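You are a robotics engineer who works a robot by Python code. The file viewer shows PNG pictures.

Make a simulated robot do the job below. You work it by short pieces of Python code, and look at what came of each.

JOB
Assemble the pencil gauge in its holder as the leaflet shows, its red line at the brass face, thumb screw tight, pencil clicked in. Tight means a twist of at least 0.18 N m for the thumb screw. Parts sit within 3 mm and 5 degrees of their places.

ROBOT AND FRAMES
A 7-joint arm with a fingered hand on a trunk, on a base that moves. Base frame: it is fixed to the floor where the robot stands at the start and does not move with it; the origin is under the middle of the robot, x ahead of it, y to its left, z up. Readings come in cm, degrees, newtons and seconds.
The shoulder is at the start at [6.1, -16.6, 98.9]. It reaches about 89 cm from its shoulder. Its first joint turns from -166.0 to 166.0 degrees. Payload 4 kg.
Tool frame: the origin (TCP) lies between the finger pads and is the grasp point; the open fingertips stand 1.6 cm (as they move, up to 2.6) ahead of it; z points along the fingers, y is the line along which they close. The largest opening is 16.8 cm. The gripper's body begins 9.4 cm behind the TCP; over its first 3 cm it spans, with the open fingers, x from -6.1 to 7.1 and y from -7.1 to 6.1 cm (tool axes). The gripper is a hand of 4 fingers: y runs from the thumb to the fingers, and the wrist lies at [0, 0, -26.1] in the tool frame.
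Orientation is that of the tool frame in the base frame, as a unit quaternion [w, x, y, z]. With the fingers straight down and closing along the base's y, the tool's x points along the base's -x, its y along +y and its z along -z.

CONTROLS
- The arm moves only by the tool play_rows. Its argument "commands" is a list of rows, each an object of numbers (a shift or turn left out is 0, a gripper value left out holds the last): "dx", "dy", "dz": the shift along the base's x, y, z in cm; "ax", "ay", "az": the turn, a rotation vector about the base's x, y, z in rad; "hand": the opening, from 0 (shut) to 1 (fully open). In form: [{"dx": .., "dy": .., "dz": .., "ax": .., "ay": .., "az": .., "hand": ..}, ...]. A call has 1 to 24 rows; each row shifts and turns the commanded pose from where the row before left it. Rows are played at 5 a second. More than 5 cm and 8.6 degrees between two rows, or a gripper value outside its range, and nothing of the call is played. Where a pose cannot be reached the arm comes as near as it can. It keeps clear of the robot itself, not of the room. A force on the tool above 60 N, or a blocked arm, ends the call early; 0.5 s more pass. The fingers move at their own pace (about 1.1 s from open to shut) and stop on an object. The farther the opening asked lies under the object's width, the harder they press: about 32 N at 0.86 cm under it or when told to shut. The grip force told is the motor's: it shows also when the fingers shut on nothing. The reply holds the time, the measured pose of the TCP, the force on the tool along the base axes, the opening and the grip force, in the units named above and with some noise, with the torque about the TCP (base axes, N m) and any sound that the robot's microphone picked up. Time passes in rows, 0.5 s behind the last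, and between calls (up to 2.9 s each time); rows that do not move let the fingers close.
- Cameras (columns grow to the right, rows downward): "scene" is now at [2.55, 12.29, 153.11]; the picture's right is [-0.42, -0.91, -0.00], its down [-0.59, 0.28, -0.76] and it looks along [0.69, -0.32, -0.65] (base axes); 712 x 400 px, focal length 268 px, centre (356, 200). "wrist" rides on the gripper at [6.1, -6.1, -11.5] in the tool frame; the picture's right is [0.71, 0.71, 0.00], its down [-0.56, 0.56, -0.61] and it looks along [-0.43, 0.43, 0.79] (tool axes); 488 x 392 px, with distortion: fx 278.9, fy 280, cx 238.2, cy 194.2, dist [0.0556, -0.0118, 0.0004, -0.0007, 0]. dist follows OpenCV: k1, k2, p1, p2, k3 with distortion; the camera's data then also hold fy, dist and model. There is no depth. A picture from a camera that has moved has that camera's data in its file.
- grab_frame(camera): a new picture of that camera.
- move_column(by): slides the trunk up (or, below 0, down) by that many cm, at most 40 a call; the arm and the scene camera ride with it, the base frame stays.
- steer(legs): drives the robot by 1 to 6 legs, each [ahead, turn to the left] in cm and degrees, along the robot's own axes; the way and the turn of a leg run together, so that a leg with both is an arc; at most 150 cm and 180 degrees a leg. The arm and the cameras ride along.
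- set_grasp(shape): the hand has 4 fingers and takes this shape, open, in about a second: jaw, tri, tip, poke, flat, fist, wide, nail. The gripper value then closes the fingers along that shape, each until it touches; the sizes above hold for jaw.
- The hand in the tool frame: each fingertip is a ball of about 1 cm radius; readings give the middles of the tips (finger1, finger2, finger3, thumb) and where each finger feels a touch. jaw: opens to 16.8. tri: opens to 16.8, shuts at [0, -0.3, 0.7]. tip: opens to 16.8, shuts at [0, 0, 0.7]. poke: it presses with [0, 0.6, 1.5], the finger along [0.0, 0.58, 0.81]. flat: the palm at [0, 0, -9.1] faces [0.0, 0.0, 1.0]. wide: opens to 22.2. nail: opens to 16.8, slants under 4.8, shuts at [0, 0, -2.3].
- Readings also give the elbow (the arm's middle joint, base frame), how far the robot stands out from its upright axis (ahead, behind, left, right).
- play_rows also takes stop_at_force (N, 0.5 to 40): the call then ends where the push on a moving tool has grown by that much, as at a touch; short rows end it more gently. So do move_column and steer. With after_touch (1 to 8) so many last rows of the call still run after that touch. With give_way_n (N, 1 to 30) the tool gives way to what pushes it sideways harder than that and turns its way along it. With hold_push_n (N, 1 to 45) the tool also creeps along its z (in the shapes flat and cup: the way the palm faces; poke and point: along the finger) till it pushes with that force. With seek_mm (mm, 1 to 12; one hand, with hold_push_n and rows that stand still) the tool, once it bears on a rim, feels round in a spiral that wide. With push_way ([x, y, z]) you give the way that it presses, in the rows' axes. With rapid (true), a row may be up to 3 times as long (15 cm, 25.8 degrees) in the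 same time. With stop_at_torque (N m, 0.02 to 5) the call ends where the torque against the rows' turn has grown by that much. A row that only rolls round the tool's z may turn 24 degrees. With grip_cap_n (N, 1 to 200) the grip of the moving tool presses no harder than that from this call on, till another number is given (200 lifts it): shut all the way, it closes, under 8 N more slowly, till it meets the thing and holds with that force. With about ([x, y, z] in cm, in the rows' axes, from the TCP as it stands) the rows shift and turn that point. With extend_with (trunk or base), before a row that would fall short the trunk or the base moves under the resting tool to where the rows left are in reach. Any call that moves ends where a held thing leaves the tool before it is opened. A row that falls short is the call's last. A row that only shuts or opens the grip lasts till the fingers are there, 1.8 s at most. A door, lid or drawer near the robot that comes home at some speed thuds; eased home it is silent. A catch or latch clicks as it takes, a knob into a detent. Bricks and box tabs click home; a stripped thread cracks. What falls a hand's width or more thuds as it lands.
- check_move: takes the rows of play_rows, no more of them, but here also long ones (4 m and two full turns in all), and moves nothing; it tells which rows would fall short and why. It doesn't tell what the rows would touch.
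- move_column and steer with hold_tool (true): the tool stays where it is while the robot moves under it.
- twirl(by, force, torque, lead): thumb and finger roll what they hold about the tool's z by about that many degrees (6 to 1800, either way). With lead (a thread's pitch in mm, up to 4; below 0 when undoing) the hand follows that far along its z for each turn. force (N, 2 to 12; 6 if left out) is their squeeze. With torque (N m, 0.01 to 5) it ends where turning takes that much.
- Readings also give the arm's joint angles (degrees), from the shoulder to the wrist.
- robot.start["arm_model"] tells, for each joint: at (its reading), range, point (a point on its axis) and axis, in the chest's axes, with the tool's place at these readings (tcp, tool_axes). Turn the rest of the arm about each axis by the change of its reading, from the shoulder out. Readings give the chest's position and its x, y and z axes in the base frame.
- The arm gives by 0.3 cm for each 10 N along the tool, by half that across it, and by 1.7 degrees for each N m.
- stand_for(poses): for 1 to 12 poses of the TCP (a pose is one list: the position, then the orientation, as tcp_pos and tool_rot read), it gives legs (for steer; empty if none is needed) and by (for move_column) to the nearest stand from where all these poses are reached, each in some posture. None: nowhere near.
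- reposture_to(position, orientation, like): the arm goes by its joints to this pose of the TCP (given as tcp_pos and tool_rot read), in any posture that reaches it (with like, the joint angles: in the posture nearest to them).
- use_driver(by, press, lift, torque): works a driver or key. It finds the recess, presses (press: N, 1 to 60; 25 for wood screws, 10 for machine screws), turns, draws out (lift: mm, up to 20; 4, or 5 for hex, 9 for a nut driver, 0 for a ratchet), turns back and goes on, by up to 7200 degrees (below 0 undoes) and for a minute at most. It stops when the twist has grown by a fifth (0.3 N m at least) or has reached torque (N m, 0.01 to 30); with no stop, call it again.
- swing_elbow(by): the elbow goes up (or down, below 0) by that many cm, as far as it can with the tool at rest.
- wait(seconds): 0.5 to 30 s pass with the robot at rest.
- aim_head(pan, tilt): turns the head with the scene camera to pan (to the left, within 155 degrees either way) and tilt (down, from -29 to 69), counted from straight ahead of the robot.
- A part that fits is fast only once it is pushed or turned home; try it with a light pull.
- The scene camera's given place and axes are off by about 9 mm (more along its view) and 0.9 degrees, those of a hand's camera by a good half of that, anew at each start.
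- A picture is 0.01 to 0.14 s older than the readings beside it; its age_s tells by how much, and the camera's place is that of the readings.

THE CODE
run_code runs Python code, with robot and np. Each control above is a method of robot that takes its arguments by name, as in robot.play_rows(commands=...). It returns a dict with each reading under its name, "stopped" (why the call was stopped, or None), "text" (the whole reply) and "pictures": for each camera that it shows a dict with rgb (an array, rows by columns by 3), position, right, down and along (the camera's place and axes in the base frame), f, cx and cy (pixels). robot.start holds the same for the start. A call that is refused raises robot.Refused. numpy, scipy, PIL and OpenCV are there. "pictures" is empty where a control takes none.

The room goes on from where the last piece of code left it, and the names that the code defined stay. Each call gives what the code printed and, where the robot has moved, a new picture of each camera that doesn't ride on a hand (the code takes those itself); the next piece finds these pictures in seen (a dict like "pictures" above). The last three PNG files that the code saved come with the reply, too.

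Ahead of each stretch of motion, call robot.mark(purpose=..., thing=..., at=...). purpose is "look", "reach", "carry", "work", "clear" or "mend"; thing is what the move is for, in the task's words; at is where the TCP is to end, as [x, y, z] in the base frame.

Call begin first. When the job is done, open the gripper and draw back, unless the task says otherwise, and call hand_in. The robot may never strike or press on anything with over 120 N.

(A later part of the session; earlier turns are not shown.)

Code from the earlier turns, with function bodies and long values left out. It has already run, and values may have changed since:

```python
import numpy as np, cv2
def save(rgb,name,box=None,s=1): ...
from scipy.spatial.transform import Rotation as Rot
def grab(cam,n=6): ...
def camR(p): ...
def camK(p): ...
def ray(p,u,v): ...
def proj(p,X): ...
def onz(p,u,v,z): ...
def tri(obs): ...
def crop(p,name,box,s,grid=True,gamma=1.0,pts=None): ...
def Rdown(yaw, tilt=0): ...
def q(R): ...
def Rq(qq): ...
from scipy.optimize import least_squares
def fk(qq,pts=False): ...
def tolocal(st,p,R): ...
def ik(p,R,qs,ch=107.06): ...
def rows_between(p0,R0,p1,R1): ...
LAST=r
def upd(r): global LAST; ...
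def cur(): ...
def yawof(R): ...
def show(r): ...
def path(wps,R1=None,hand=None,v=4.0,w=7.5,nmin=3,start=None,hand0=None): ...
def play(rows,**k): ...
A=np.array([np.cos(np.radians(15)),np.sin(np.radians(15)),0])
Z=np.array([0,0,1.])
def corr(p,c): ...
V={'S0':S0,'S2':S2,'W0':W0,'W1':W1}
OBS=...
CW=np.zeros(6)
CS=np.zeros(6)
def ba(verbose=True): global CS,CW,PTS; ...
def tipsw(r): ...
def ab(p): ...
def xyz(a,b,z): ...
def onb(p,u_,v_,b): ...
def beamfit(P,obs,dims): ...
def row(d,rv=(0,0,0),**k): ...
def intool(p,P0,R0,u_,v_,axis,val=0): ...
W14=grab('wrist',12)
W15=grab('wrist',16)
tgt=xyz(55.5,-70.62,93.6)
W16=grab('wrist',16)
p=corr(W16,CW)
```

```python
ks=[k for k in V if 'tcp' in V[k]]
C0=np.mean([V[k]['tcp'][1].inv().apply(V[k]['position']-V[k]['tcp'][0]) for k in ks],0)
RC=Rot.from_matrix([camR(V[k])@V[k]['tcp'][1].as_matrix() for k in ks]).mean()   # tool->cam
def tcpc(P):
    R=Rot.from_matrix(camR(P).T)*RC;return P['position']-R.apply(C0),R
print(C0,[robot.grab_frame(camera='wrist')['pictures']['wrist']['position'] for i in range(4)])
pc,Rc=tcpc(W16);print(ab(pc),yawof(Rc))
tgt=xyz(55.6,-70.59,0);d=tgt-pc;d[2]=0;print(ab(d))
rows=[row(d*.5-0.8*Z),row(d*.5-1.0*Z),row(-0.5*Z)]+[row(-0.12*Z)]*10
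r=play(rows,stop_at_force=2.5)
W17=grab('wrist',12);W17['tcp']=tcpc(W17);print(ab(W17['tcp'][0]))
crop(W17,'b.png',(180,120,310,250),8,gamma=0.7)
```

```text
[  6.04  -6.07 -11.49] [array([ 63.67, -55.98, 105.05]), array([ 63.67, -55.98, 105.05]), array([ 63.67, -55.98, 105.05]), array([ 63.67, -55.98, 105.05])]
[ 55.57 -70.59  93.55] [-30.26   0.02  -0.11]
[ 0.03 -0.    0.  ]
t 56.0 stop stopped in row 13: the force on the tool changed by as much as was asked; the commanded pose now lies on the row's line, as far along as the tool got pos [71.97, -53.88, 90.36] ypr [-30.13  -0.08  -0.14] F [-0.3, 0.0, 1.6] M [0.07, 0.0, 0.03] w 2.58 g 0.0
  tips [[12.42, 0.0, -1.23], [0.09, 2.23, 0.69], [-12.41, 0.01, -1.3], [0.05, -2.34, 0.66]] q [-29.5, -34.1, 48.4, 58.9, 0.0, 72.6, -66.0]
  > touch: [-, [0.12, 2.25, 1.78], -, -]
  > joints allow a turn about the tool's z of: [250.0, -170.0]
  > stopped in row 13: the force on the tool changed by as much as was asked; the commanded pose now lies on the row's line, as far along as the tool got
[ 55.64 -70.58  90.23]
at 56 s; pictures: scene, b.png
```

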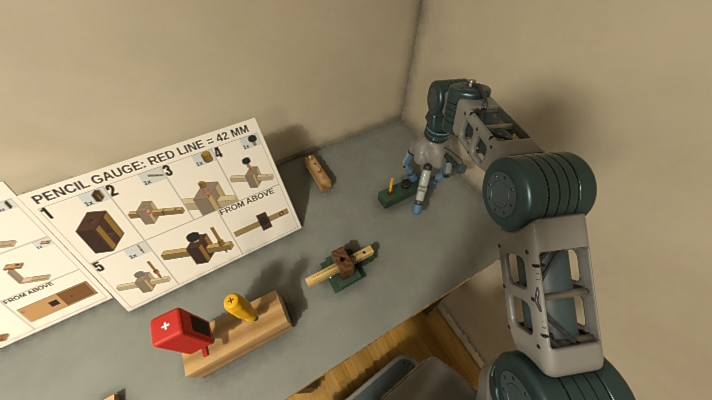

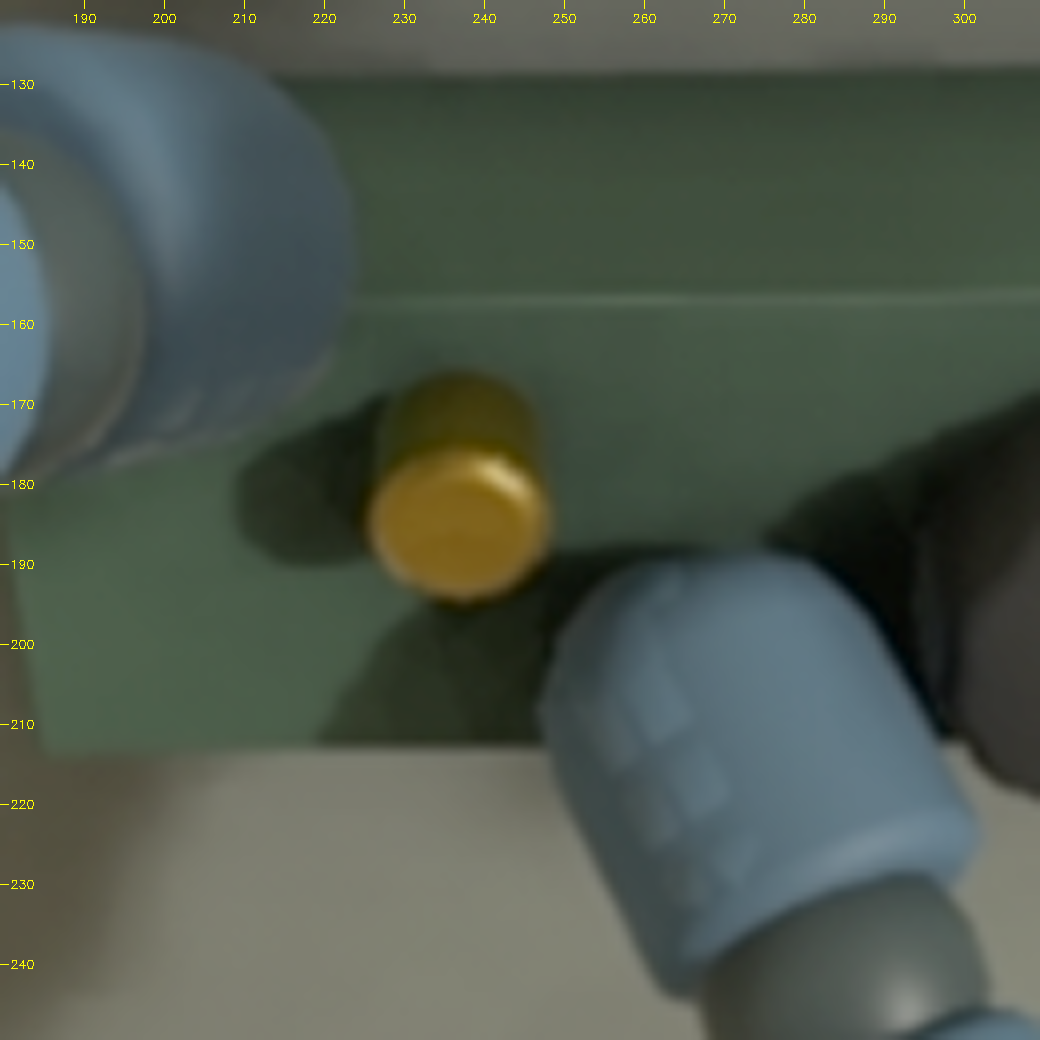

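```python
r=play([row(0.13*A+0.04*Z),row(0.12*A),row(-0.04*Z,hand=0.11)])
W18=grab('wrist',12);W18['tcp']=tcpc(W18);print(ab(W18['tcp'][0]))
crop(W18,'a.png',(180,120,310,250),7,gamma=0.7)
```

```text
t 58.0 stop stopped in row 3: the held thing left the tool; the commanded pose is now the measured one pos [72.23, -53.94, 90.36] ypr [-30.13   0.06  -0.22] F [0.8, 0.1, -0.4] M [-0.04, -0.01, -0.02] w 1.98 g 8.9
  tips [[11.88, 0.04, -0.73], [0.02, 1.3, 0.41], [-11.95, 0.08, -0.79], [0.03, -1.54, 0.39]] q [-30.0, -33.7, 48.9, 58.2, 0.3, 72.8, -66.2]
  > touch: [-, [0.05, 0.43, 0.61], -, [0.08, -0.66, 0.48]]
  > joints allow a turn about the tool's z of: [250.0, -170.0]
  > stopped in row 3: the held thing left the tool; the commanded pose is now the measured one
[ 55.79 -70.72  90.31]
at 58 s; pictures: scene, a.png
```

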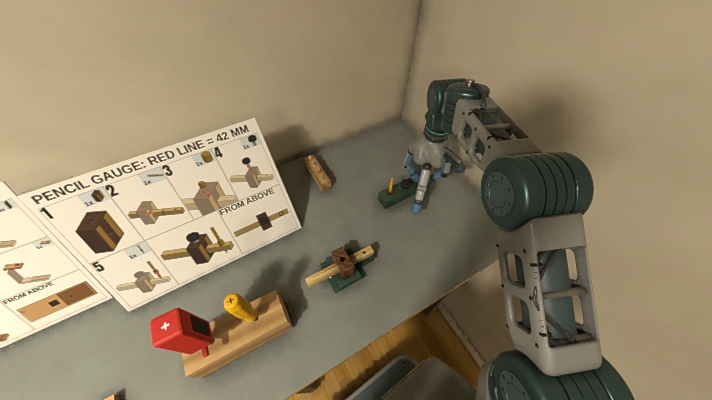

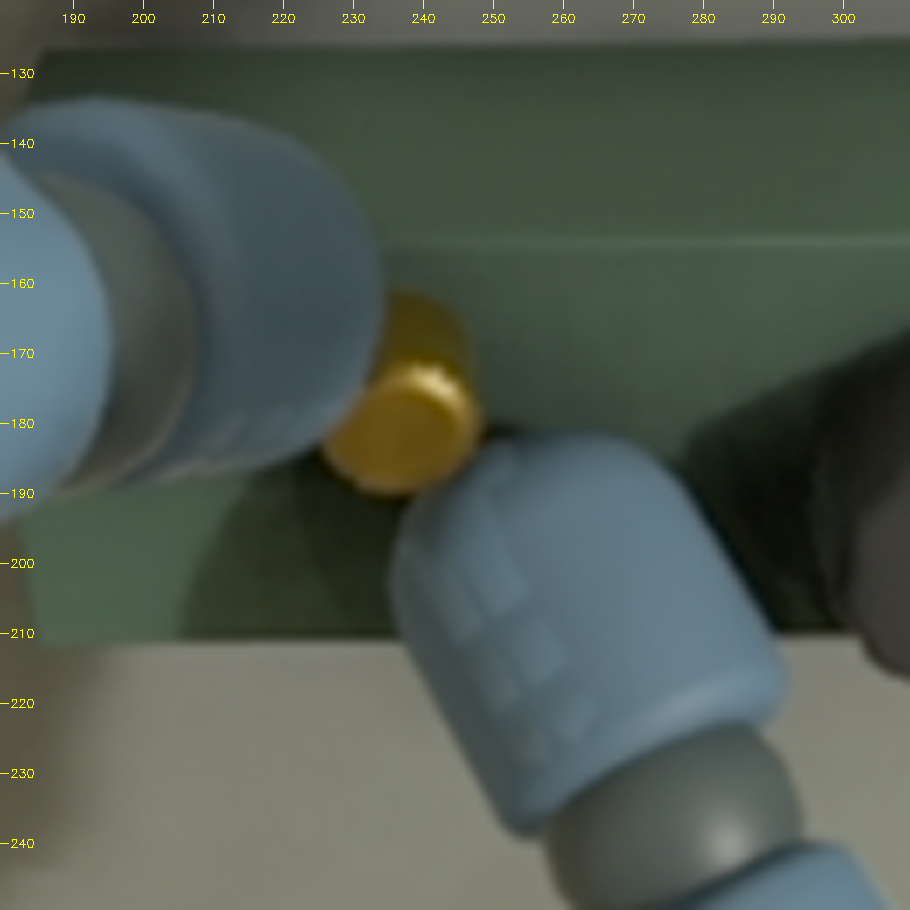

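```python
r=play([dict(hand=0.0)]+[dict(dz=0)]*4,grip_cap_n=3.5,hold_push_n=5)
W18=grab('wrist',12);W18['tcp']=tcpc(W18);print(ab(W18['tcp'][0]))
crop(W18,'a.png',(180,120,310,250),7,gamma=0.7)
```

```text
t 60.1 stop None pos [72.18, -53.86, 90.22] ypr [-30.27  -0.08  -0.14] F [-0.8, 0.0, 4.6] M [-0.05, 0.03, -0.03] w 1.63 g 3.5
  tips [[10.87, 0.05, -0.05], [0.07, 1.26, 0.48], [-10.86, -0.02, -0.12], [-0.04, -1.49, 0.48]] q [-30.0, -33.7, 49.1, 58.2, 0.6, 72.7, -66.5]
  > mean force: [-0.69, -0.29, 5.24]
  > touch: [-, [0.1, 0.55, 0.49], -, [0.14, -1.2, 1.34]]
  > joints allow a turn about the tool's z of: [250.0, -170.0]
[ 55.62 -70.68  90.19]
at 60 s; pictures: scene, a.png
```

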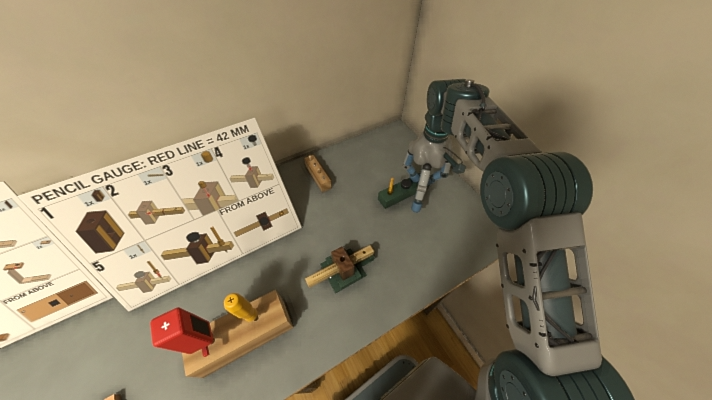

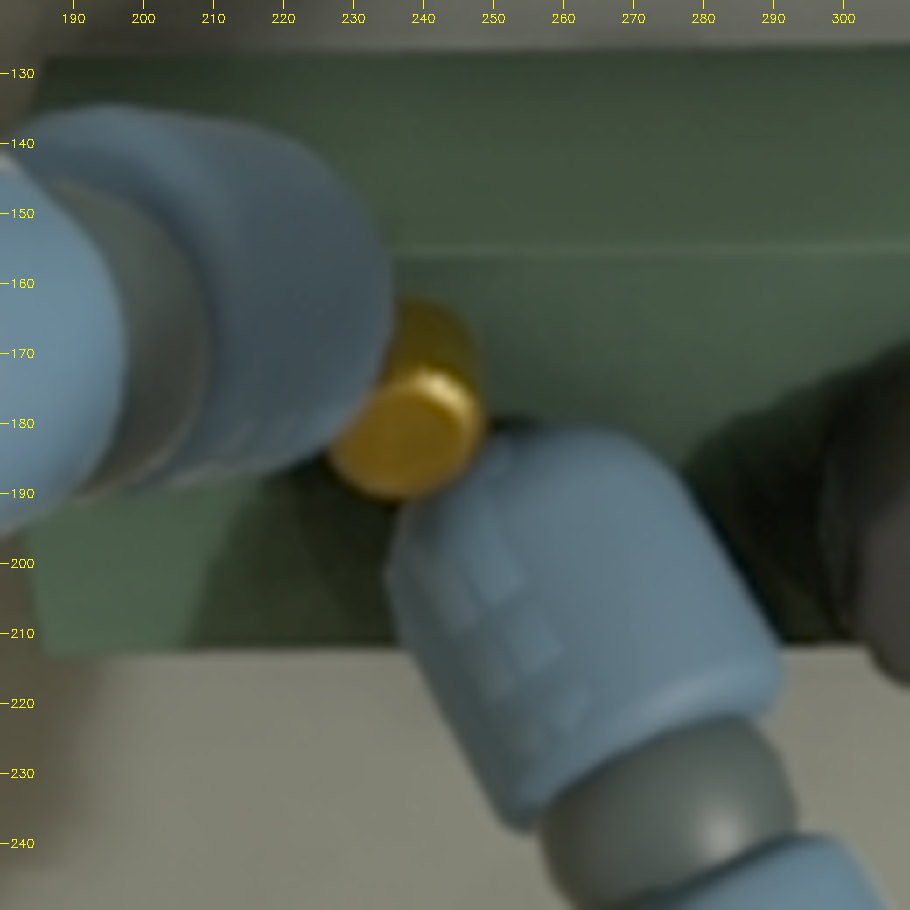

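```python
robot.mark(purpose='carry',thing='brass pad',at=list(xyz(44.5,-39.25,94)))
r=play([dict(dz=0.3),dict(dz=0.5),dict(dz=0.8),dict(dz=0.8)],grip_cap_n=4.5)
W19=grab('wrist',12);W19['tcp']=tcpc(W19);print(ab(W19['tcp'][0]))
crop(W19,'a.png',(180,110,310,240),7,gamma=0.7)
```

```text
t 61.6 stop stopped in row 4: the held thing left the tool; the commanded pose is now the measured one pos [72.2, -53.9, 92.25] ypr [-30.27   0.03  -0.11] F [-0.3, 0.7, 0.3] M [0.04, 0.01, -0.02] w 0.47 g 0.0
  tips [[12.17, 0.01, -1.15], [-0.02, 1.1, 0.54], [-12.24, 0.05, -1.1], [0.01, -1.15, 0.68]] q [-30.8, -32.6, 47.6, 56.5, 0.3, 75.9, -66.5]
  > joints allow a turn about the tool's z of: [250.0, -160.0]
  > stopped in row 4: the held thing left the tool; the commanded pose is now the measured one
[ 55.89 -70.63  92.29]
at 62 s; pictures: scene, a.png
```

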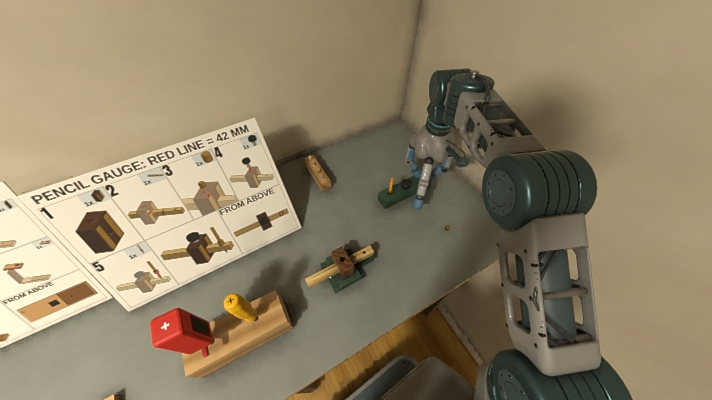

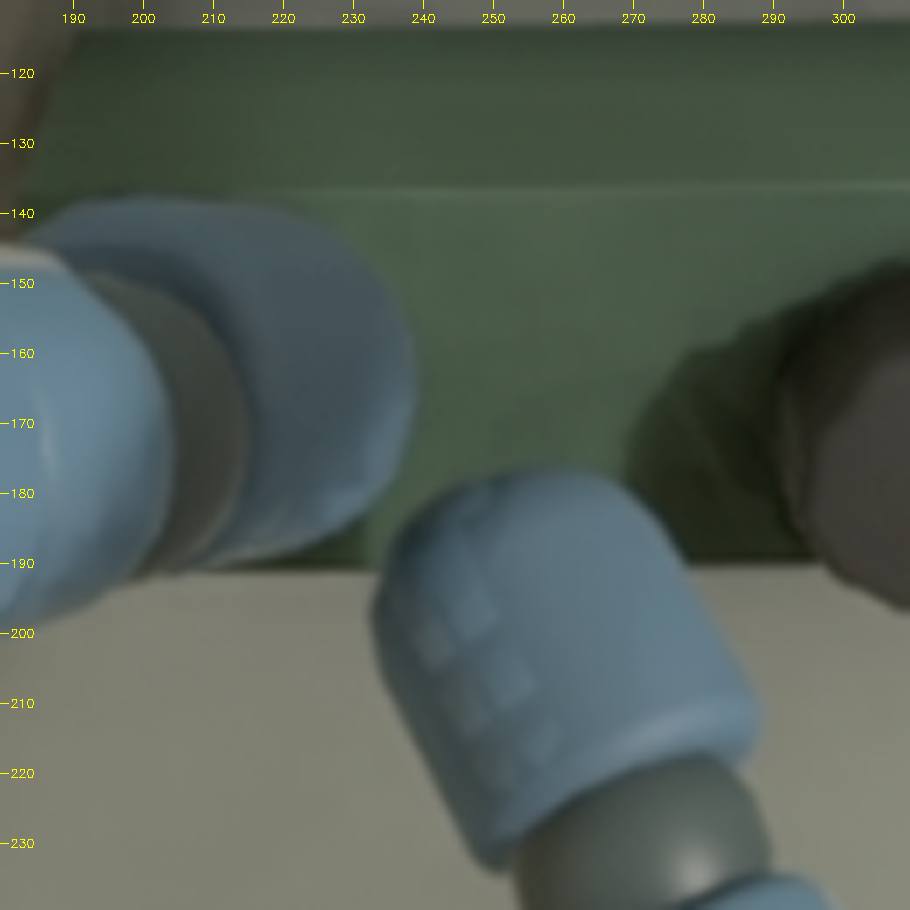

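```python
S3=grab('scene',12)
crop(S3,'a.png',(400,170,500,260),10,gamma=0.8)
W20=grab('wrist',8);crop(W20,'b.png',(0,0,488,392),2,gamma=0.8)
print(ab(onz(corr(S3,CS),447,228,85.9)))
```

```text
[ 40.68 -69.24  85.9 ]
at 62 s; pictures: a.png, b.png
```

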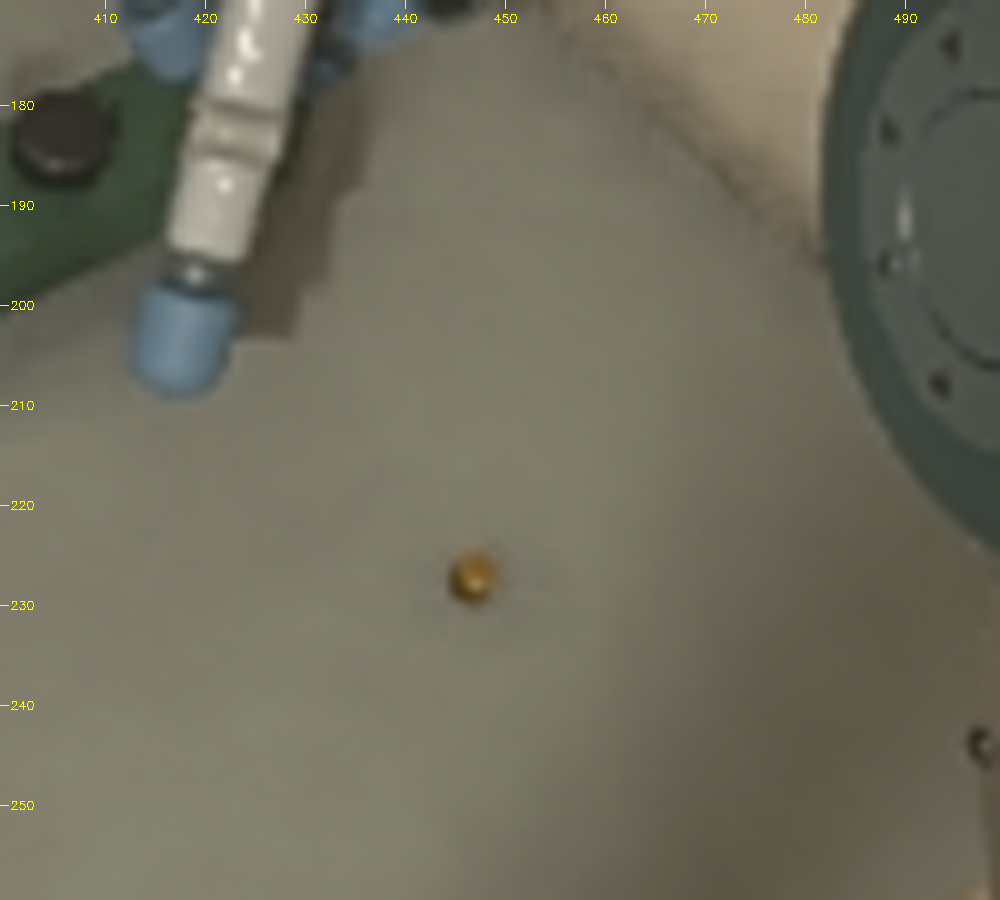

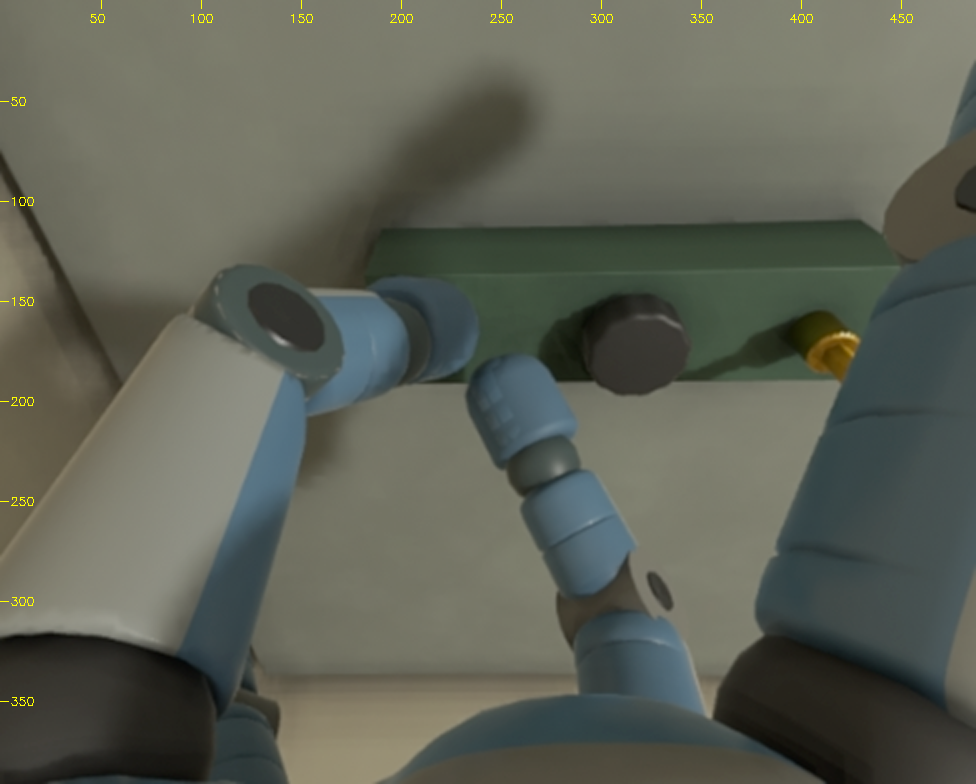

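```python
tgt=xyz(40.0,-69.2,93)
robot.mark(purpose='mend',thing='brass pad',at=list(xyz(40.7,-69.2,86)))
r=play(path([xyz(52,-70.3,94),tgt],Rdown(-30),hand=1.0,hand0=0.03,v=3),grip_cap_n=5)
r=upd(robot.set_grasp(shape='nail'));show(r)
W21=grab('wrist',12);W21['tcp']=tcpc(W21);print(ab(W21['tcp'][0]))
crop(W21,'a.png',(0,0,488,392),2,gamma=0.8)
crop(W21,'b.png',(210,100,270,160),14,gamma=0.7)
```

```text
t 63.8 stop None pos [56.66, -56.53, 93.04] ypr [-30.27  -0.11  -0.03] F [0.2, 0.8, 0.3] M [0.02, 0.0, 0.0] w 16.1 g 0.1
  tips [[12.41, -0.06, -1.19], [0.02, 8.89, 0.65], [-12.4, 0.03, -1.29], [0.03, -8.78, 0.7]] q [-9.4, -54.2, 20.9, 98.5, 0.2, 60.5, -66.2]
  > joints allow a turn about the tool's z of: [250.0, -100.0]
t 64.7 stop None pos [56.68, -56.53, 93.05] ypr [-30.27   0.03  -0.11] F [0.1, -0.4, -0.4] M [0.03, -0.03, 0.01] w 16.79 g 0.1
  tips [[12.41, -0.06, -1.19], [-0.02, 9.45, 0.67], [-12.4, 0.03, -1.29], [-0.04, -9.45, 0.73]] q [-9.5, -54.1, 20.9, 98.4, 0.2, 60.6, -66.2]
[ 40.08 -69.14  93.11]
at 65 s; pictures: scene, a.png, b.png
```

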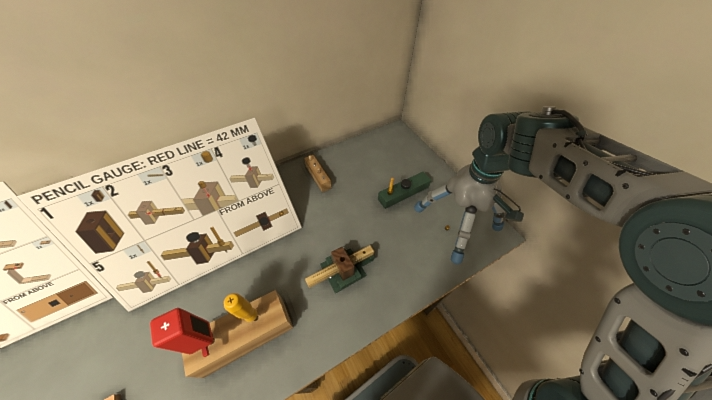

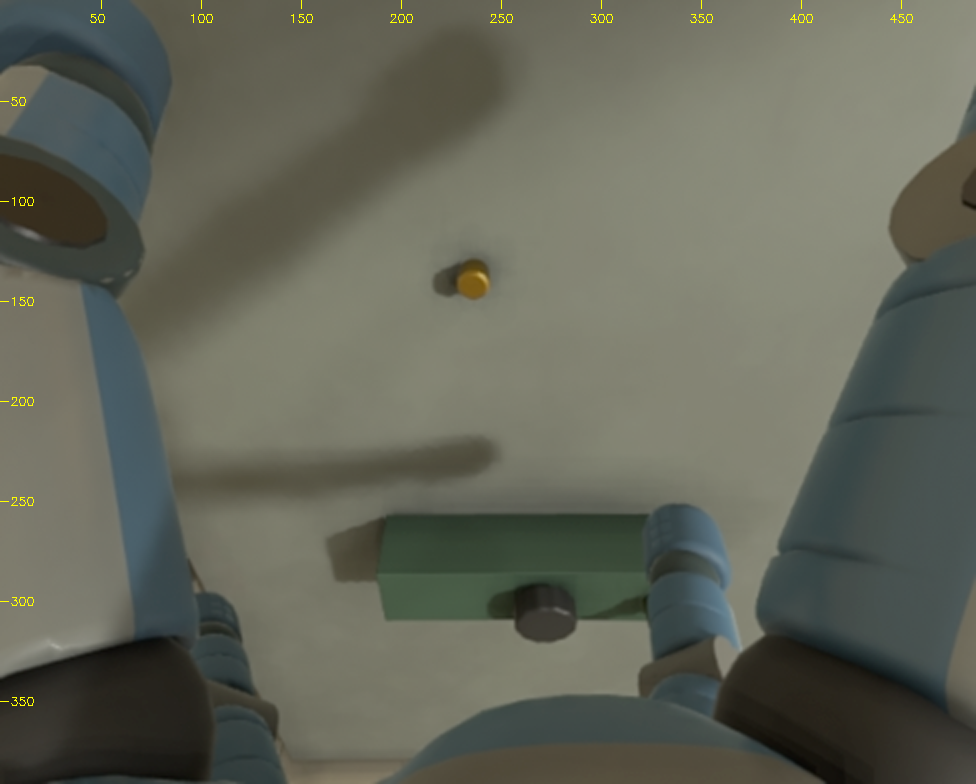

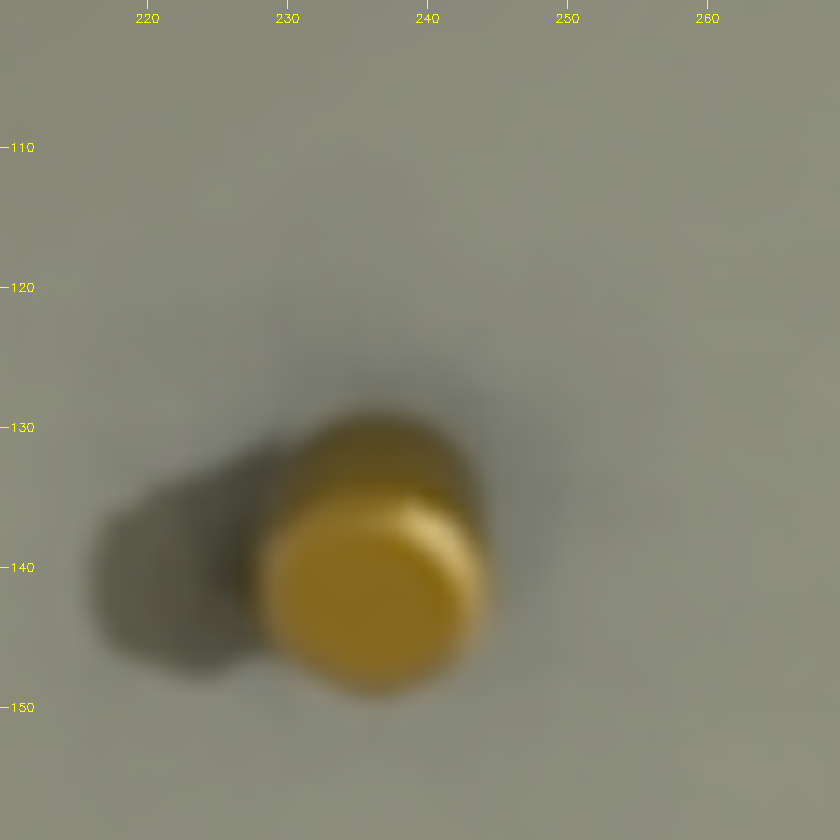

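```python
crop(W21,'a.png',(180,245,330,330),7,gamma=0.7)
def ba2(verbose=()):
    global CW,CS,PTS,PV
    names=sorted({n for v in OBS.values() for n in v if sum(n in u for u in OBS.values())>1})
    X0=np.array([tri([(V[k],*OBS[k][n]) for k in OBS if n in OBS[k]])[0] for n in names])
    keys=list(OBS);ix={n:i for i,n in enumerate(names)}
    P0=dict(W21);P0['position']=C0.copy();P0['right'],P0['down'],P0['along']=RC.as_matrix()
    def f(x):
        cw,cs=x[:6],x[6:12];pv=x[12:12+6*len(keys)].reshape(-1,6);X=x[12+6*len(keys):].reshape(-1,3)
        res=[cw[:3]/[.25,.25,.45],cw[3:]/.006,cs[:3]/[.5,.5,.9],cs[3:]/.01]
        for j,k in enumerate(keys):
            p=corr(V[k],(cw if k[0]=='W' else cs)+pv[j]);idx=[i for i,n in enumerate(names) if n in OBS[k]]
            res.append(((proj(p,X[idx])-np.array([OBS[k][names[i]] for i in idx]))/.4).ravel())
            s=2 if k in('S0','W0') else 1
            res+= [pv[j,:3]/(.07*s),pv[j,3:]/(.0015*s)]
        res.append((proj(corr(P0,cw),[0,0,0.68])[0]-[236.8,181.6])/[.7,1.5])
        res.append([(X[ix[n],2]-84.97)/.15 for n in ('rbot','kbNR','kbNL')]+[(X[ix[n],2]-88.55)/.12 for n in ('kNR','kFR','kNL')])
        return np.concatenate(res)
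    s=least_squares(f,np.r_[np.zeros(12+6*len(keys)),X0.ravel()],loss='soft_l1')
    CW,CS=s.x[:6],s.x[6:12];X=s.x[12+6*len(keys):].reshape(-1,3);PTS=dict(zip(names,X));PV=dict(zip(keys,s.x[12:12+6*len(keys)].reshape(-1,6)))
    C=np.linalg.inv(s.jac.T@s.jac);sd=np.sqrt(np.diag(C))
    print('cost',s.cost,'CW',CW[:3],np.degrees(CW[3:]),'sd',sd[:3],np.degrees(sd[3:6]),'CS',CS[:3],np.degrees(CS[3:]),proj(corr(P0,CW),[0,0,0.68]),s.fun[-6:])
    for n in verbose: print(n,ab(PTS[n]))
    global PT0;PT0=corr(P0,CW)
```

```text
at 65 s; pictures: a.png
```

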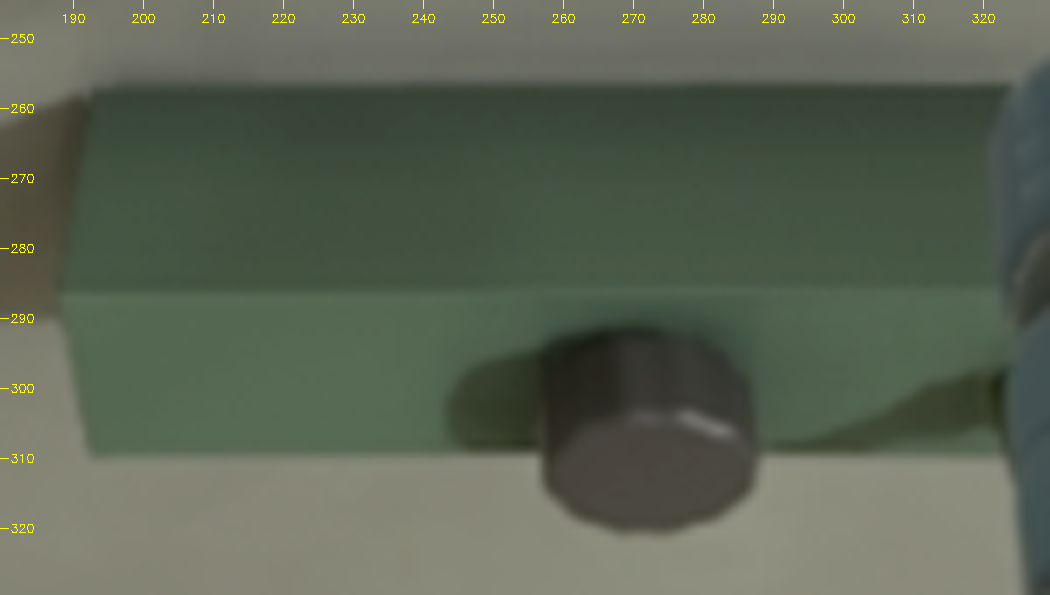

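```python
V['W21']=W21;V['W17']=W17
OBS['W21']={'kbNR':(192.8,257.2),'kNR':(188,286.2),'kFR':(192.2,310),'knob':(273,312.6)}
OBS['W17']={'pad':(237.2,185),'kFR':(185,214)}
ba2(['shole','pad','knob','pentop','kFL','kFR','kNR','kNL','kbNL','kbNR','rbot','bhole','bFL','sFL','sFR'])
p=corr(W21,CW)
for z in (85.9,86.05,86.2): print(ab(onz(p,236.2,142.2,z)),np.linalg.norm(onz(p,228.2,142.2,z)-onz(p,244.3,142.2,z)))
print('base front',ab(onz(p,236.4,128.8,85.0)))
print(PT0['position'])
```

```text
cost 51.48085860349236 CW [ 0.13 -0.02  0.32] [-0.43  0.21  0.09] sd [0.06 0.1  0.12] [0.19 0.19 0.17] CS [0.15 0.19 1.76] [-0.13  0.05  0.51] [[236.92 182.72]] [ 0.16  0.17  2.27 -0.68  0.03  0.34]
shole [ 44.32 -39.13  91.75]
pad [ 55.7  -70.6   89.64]
knob [ 56.55 -65.93  89.97]
pentop [ 56.44 -60.41  95.17]
kFL [ 58.39 -57.95  88.71]
kFR [ 58.66 -73.87  88.55]
kNR [ 54.73 -73.91  88.47]
kNL [ 54.48 -57.99  88.59]
kbNL [ 54.42 -58.03  85.31]
kbNR [ 54.74 -73.93  85.  ]
rbot [ 42.94 -47.04  84.99]
bhole [ 33.1  -57.31  86.74]
bFL [ 32.22 -59.5   86.72]
sFL [ 41.49 -40.51  91.73]
sFR [ 47.12 -40.57  91.72]
[ 41.09 -69.26  85.9 ] 1.1723020991989512
[ 41.01 -69.26  86.05] 1.1627623381856407
[ 40.93 -69.26  86.2 ] 1.1532225771723166
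base front [ 40.46 -69.25  85.  ]
[  6.01  -5.85 -11.22]
at 65 s; pictures: none, as the robot has not moved
```

```python
pc,Rc=W21['tcp']
tgt=xyz(41.02,-69.26,88.6)
robot.mark(purpose='mend',thing='brass pad',at=list(xyz(41.02,-69.26,85.4)))
r=play(path([tgt],Rdown(-30),hand=0.14,hand0=1.0,v=0.9,start=(pc,Rc))+[dict(dz=0)]*2)
W22=grab('wrist',12);W22['tcp']=tcpc(W22);print(ab(W22['tcp'][0]))
crop(W22,'a.png',(0,0,488,392),2,gamma=0.8,pts=proj(corr(W22,CW),list(tipsw(LAST))+[xyz(41.02,-69.26,86.05)]))
```

```text
t 67.2 stop None pos [57.46, -56.43, 88.63] ypr [-29.77   0.14  -0.08] F [1.5, -0.8, -1.5] M [0.02, 0.04, 0.01] w 3.14 g 0.1
  tips [[12.4, -0.06, -1.29], [0.0, 2.64, -2.28], [-12.4, 0.03, -1.29], [-0.04, -2.39, -2.23]] q [-9.9, -53.8, 26.8, 99.4, 0.1, 53.9, -66.5]
  > mean force: [-0.28, -0.07, 0.09]
  > joints allow a turn about the tool's z of: [250.0, -100.0]
[ 40.88 -69.29  88.61]
at 67 s; pictures: scene, a.png
```

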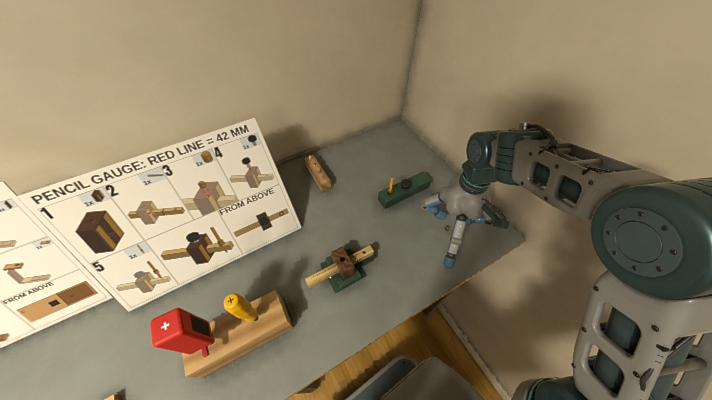

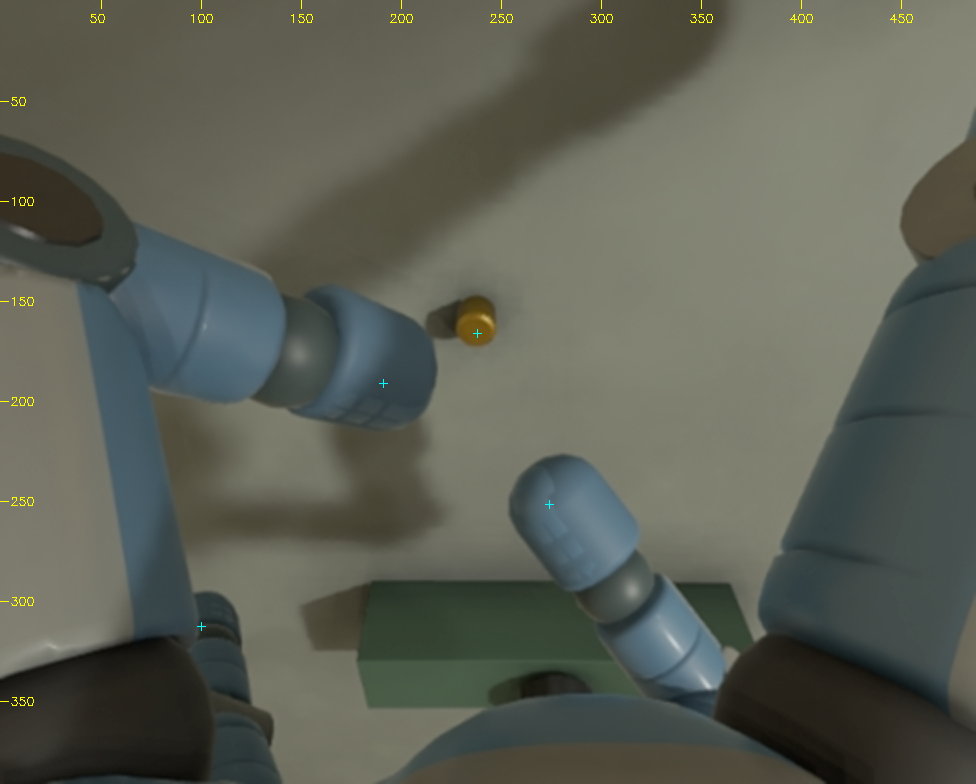

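```python
rows=[row(-1.0*Z),row(-1.4*Z),row(-0.9*Z)]+[row(-0.2*Z)]*10
r=play(rows,stop_at_force=4)
W23=grab('wrist',12);W23['tcp']=tcpc(W23);print(ab(W23['tcp'][0]))
crop(W23,'a.png',(150,130,330,290),6,gamma=0.7,pts=proj(corr(W23,CW),list(tipsw(LAST))+[xyz(41.02,-69.26,86.05)]))
```

```text
t 70.4 stop stopped in row 10: the force on the tool changed by as much as was asked; the commanded pose now lies on the row's line, as far along as the tool got pos [57.48, -56.41, 84.52] ypr [-29.77   0.14  -0.08] F [-0.9, -0.2, 2.6] M [0.0, 0.05, -0.02] w 2.35 g 0.2
  tips [[12.43, 0.07, -1.39], [-0.03, 2.18, -2.25], [-12.44, -0.03, -1.37], [0.0, -2.16, -2.29]] q [-9.8, -54.0, 31.6, 101.0, 0.1, 47.3, -66.4]
  > touch: [[12.48, 0.03, -0.47], -, [-12.5, 0.02, -0.48], -]
  > joints allow a turn about the tool's z of: [250.0, -100.0]
  > stopped in row 10: the force on the tool changed by as much as was asked; the commanded pose now lies on the row's line, as far along as the tool got
[ 41.01 -69.48  84.47]
at 70 s; pictures: scene, a.png
```

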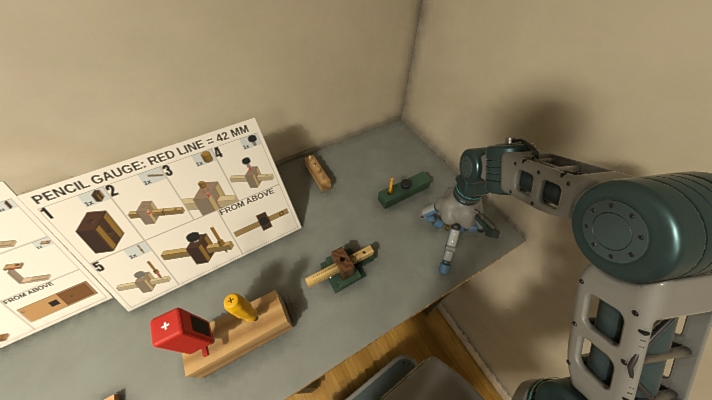

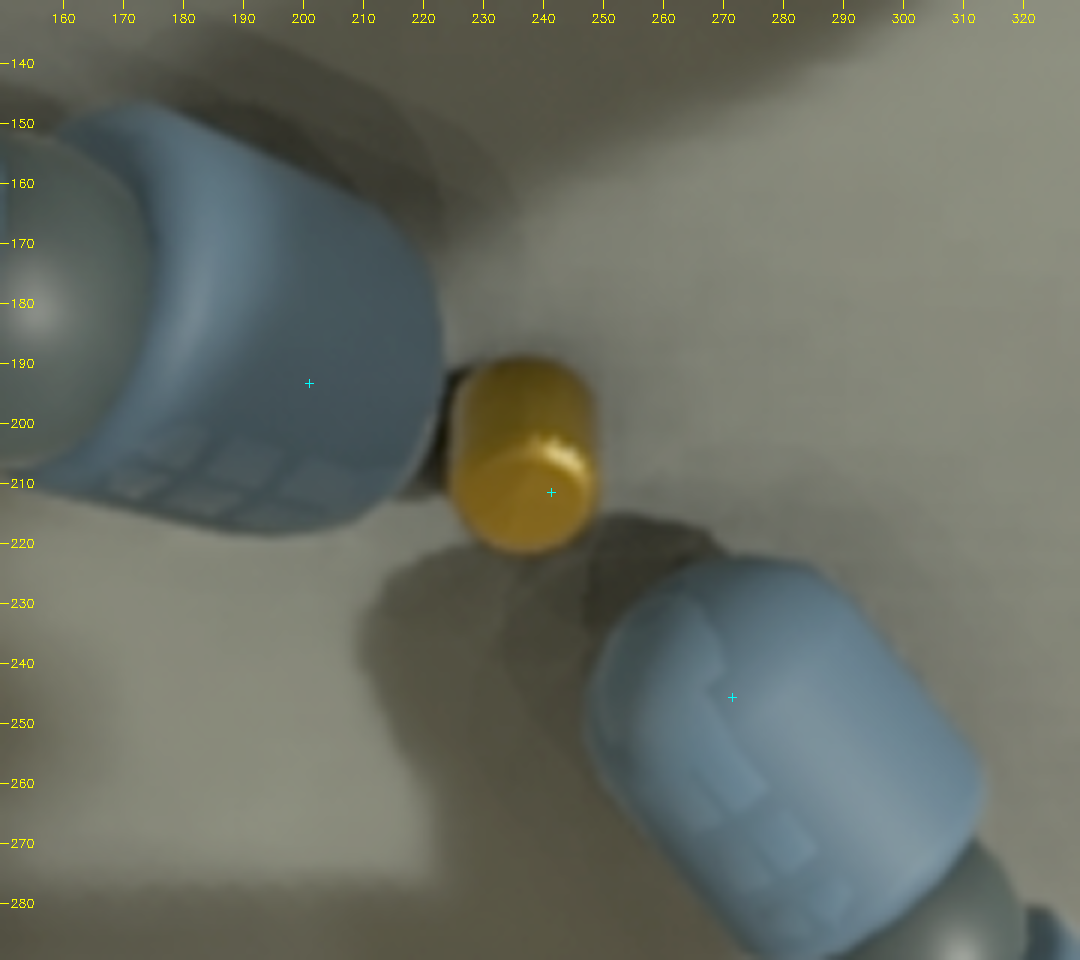

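```python
r=play([dict(dz=0)]*6,hold_push_n=10)
W24=grab('wrist',12);W24['tcp']=tcpc(W24);print(ab(W24['tcp'][0]))
crop(W24,'a.png',(150,130,330,290),6,gamma=0.7)
def rayt(u_,v_,z):
    d=ray(PT0,u_,v_);return PT0['position']+d*(z-PT0['position'][2])/d[2]
print(rayt(237,188.7,-0.5),[rayt(237,212.5,z) for z in (-1.5,-1.6,-1.7,-1.8)],[rayt(237,221.6,z) for z in (-1.5,-1.6,-1.7,-1.8)])
```

```text
t 72.1 stop None pos [57.47, -56.36, 84.22] ypr [-29.77   0.11   0.03] F [0.7, -0.6, 8.9] M [0.21, 0.39, -0.01] w 2.35 g 0.0
  tips [[12.6, -0.04, -1.37], [-0.03, 2.18, -2.25], [-12.66, -0.01, -1.5], [0.0, -2.16, -2.29]] q [-9.8, -53.9, 32.0, 101.0, 0.0, 47.1, -66.4]
  > mean force: [0.98, -1.06, 7.38]
  > touch: [[12.62, 0.01, -0.67], -, [-12.62, 0.04, -0.75], -]
  > joints allow a turn about the tool's z of: [250.0, -100.0]
[ 40.91 -69.2   84.26]
[ 0.35 -0.33 -0.5 ] [array([-0.09,  0.11, -1.5 ]), array([-0.02,  0.05, -1.6 ]), array([ 0.04, -0.01, -1.7 ]), array([ 0.1 , -0.07, -1.8 ])] [array([-0.49,  0.52, -1.5 ]), array([-0.42,  0.45, -1.6 ]), array([-0.36,  0.39, -1.7 ]), array([-0.29,  0.32, -1.8 ])]
at 72 s; pictures: scene, a.png
```

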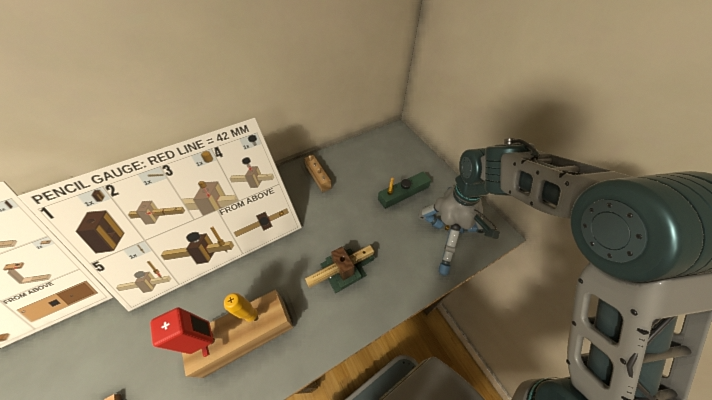

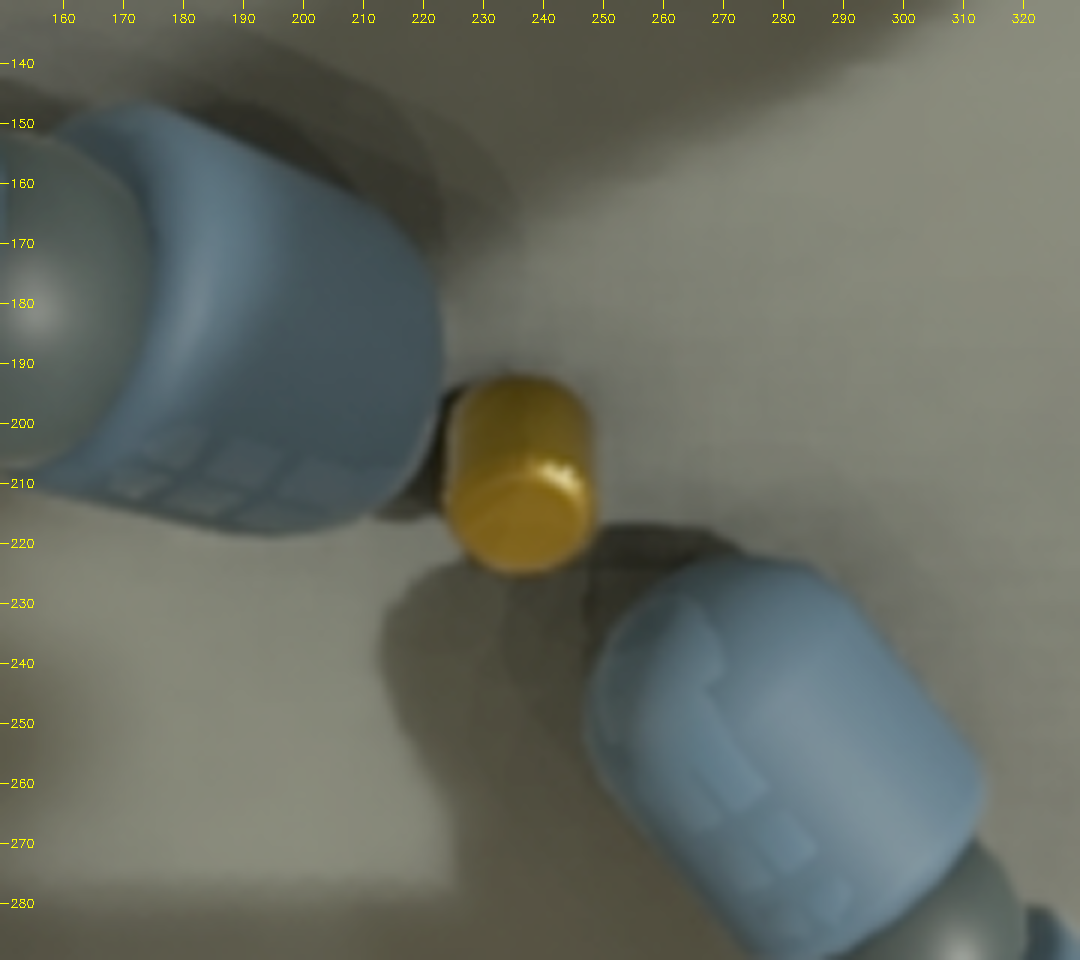

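```python
r=play([dict(dz=0)]*8,hold_push_n=23)
W24=grab('wrist',12);W24['tcp']=tcpc(W24);print(ab(W24['tcp'][0]))
crop(W24,'a.png',(150,130,330,290),6,gamma=0.7)
```

```text
t 74.3 stop None pos [57.58, -56.38, 84.17] ypr [-29.8   -0.39   0.13] F [-0.1, -2.0, 22.9] M [0.12, 0.16, 0.06] w 2.35 g 0.0
  tips [[12.69, 0.0, -1.57], [-0.03, 2.18, -2.25], [-12.54, -0.01, -1.48], [0.0, -2.16, -2.29]] q [-9.7, -53.8, 32.2, 101.0, -0.2, 46.5, -66.4]
  > mean force: [-0.39, -1.22, 20.44]
  > touch: [[12.61, -0.04, -0.88], -, [-12.61, 0.02, -0.81], -]
  > joints allow a turn about the tool's z of: [250.0, -100.0]
[ 40.98 -69.27  84.07]
at 74 s; pictures: scene, a.png
```

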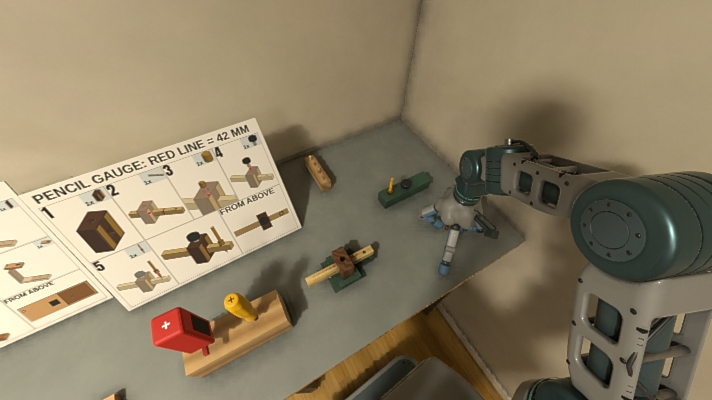

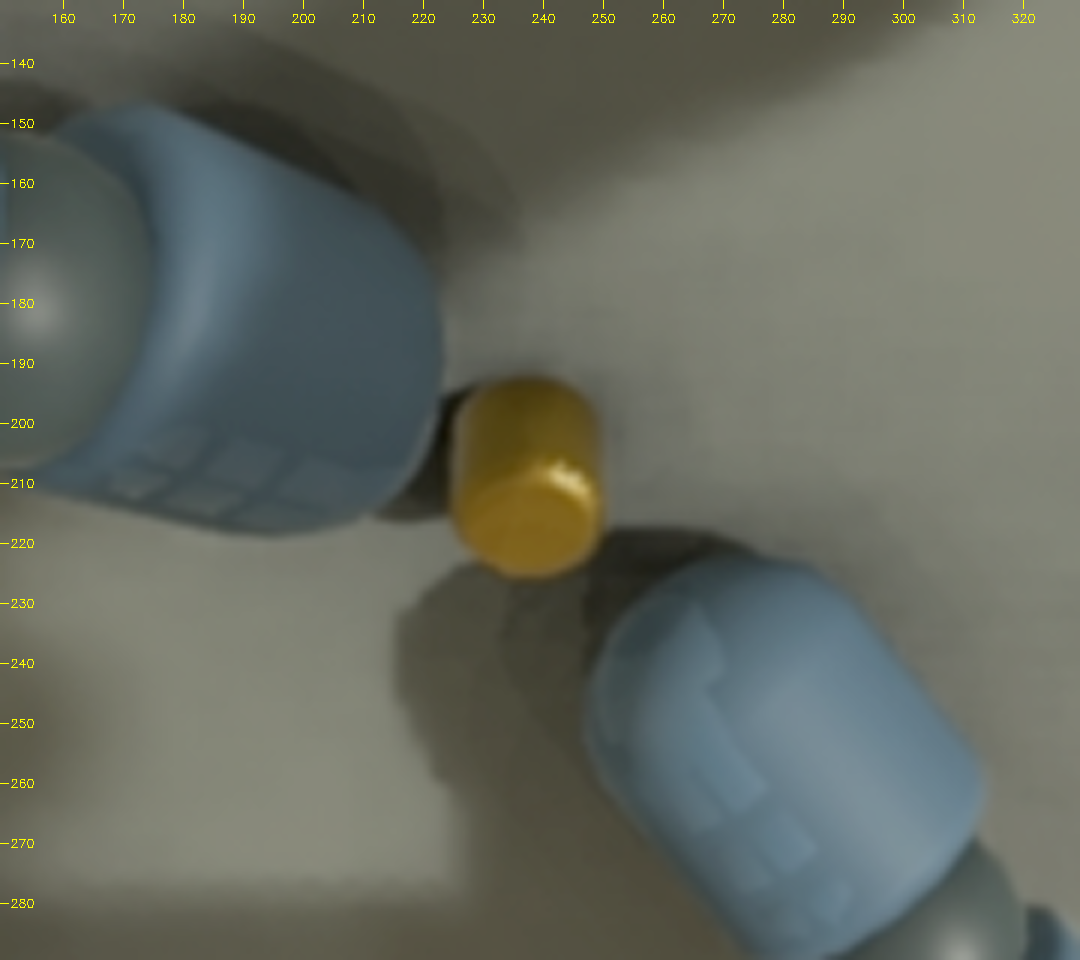

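```python
robot.mark(purpose='mend',thing='brass pad',at=list(xyz(40.98,-69.26,86.7)))
r=play([row(0.7*Z),row(1.4*Z),row(1.8*Z,hand=0.3),row(1.4*Z,hand=0.6)])
r=upd(robot.set_grasp(shape='jaw'));show(r)
W25=grab('wrist',12);W25['tcp']=tcpc(W25);print(ab(W25['tcp'][0]),ab(cur()[0]))
crop(W25,'a.png',(200,120,280,200),10,gamma=0.7,pts=proj(corr(W25,CW),[xyz(40.98,-69.26,86.09)]))
```

```text
t 75.6 stop None pos [57.3, -55.98, 88.48] ypr [-29.8   -0.14   0.08] F [0.0, -0.3, 0.0] M [-0.02, 0.01, -0.02] w 9.76 g 0.0
  tips [[12.39, 0.01, -1.12], [0.03, 5.75, 0.58], [-12.42, -0.04, -1.14], [0.0, -5.78, 0.6]] q [-10.1, -53.7, 26.3, 100.3, -0.3, 53.2, -66.1]
  > joints allow a turn about the tool's z of: [250.0, -110.0]
t 76.5 stop None pos [57.32, -55.98, 88.45] ypr [-29.8   -0.14   0.08] F [-0.6, 0.1, -0.2] M [-0.01, -0.01, 0.0] w 16.74 g 0.2
  tips [[9.44, -0.04, 0.64], [-0.06, 9.3, 0.7], [-9.48, 0.0, 0.64], [0.01, -9.27, 0.66]] q [-10.1, -53.6, 26.4, 100.3, -0.3, 53.2, -66.1]
[ 40.83 -69.01  88.5 ] [ 40.88 -68.91  88.45]
at 77 s; pictures: scene, a.png
```

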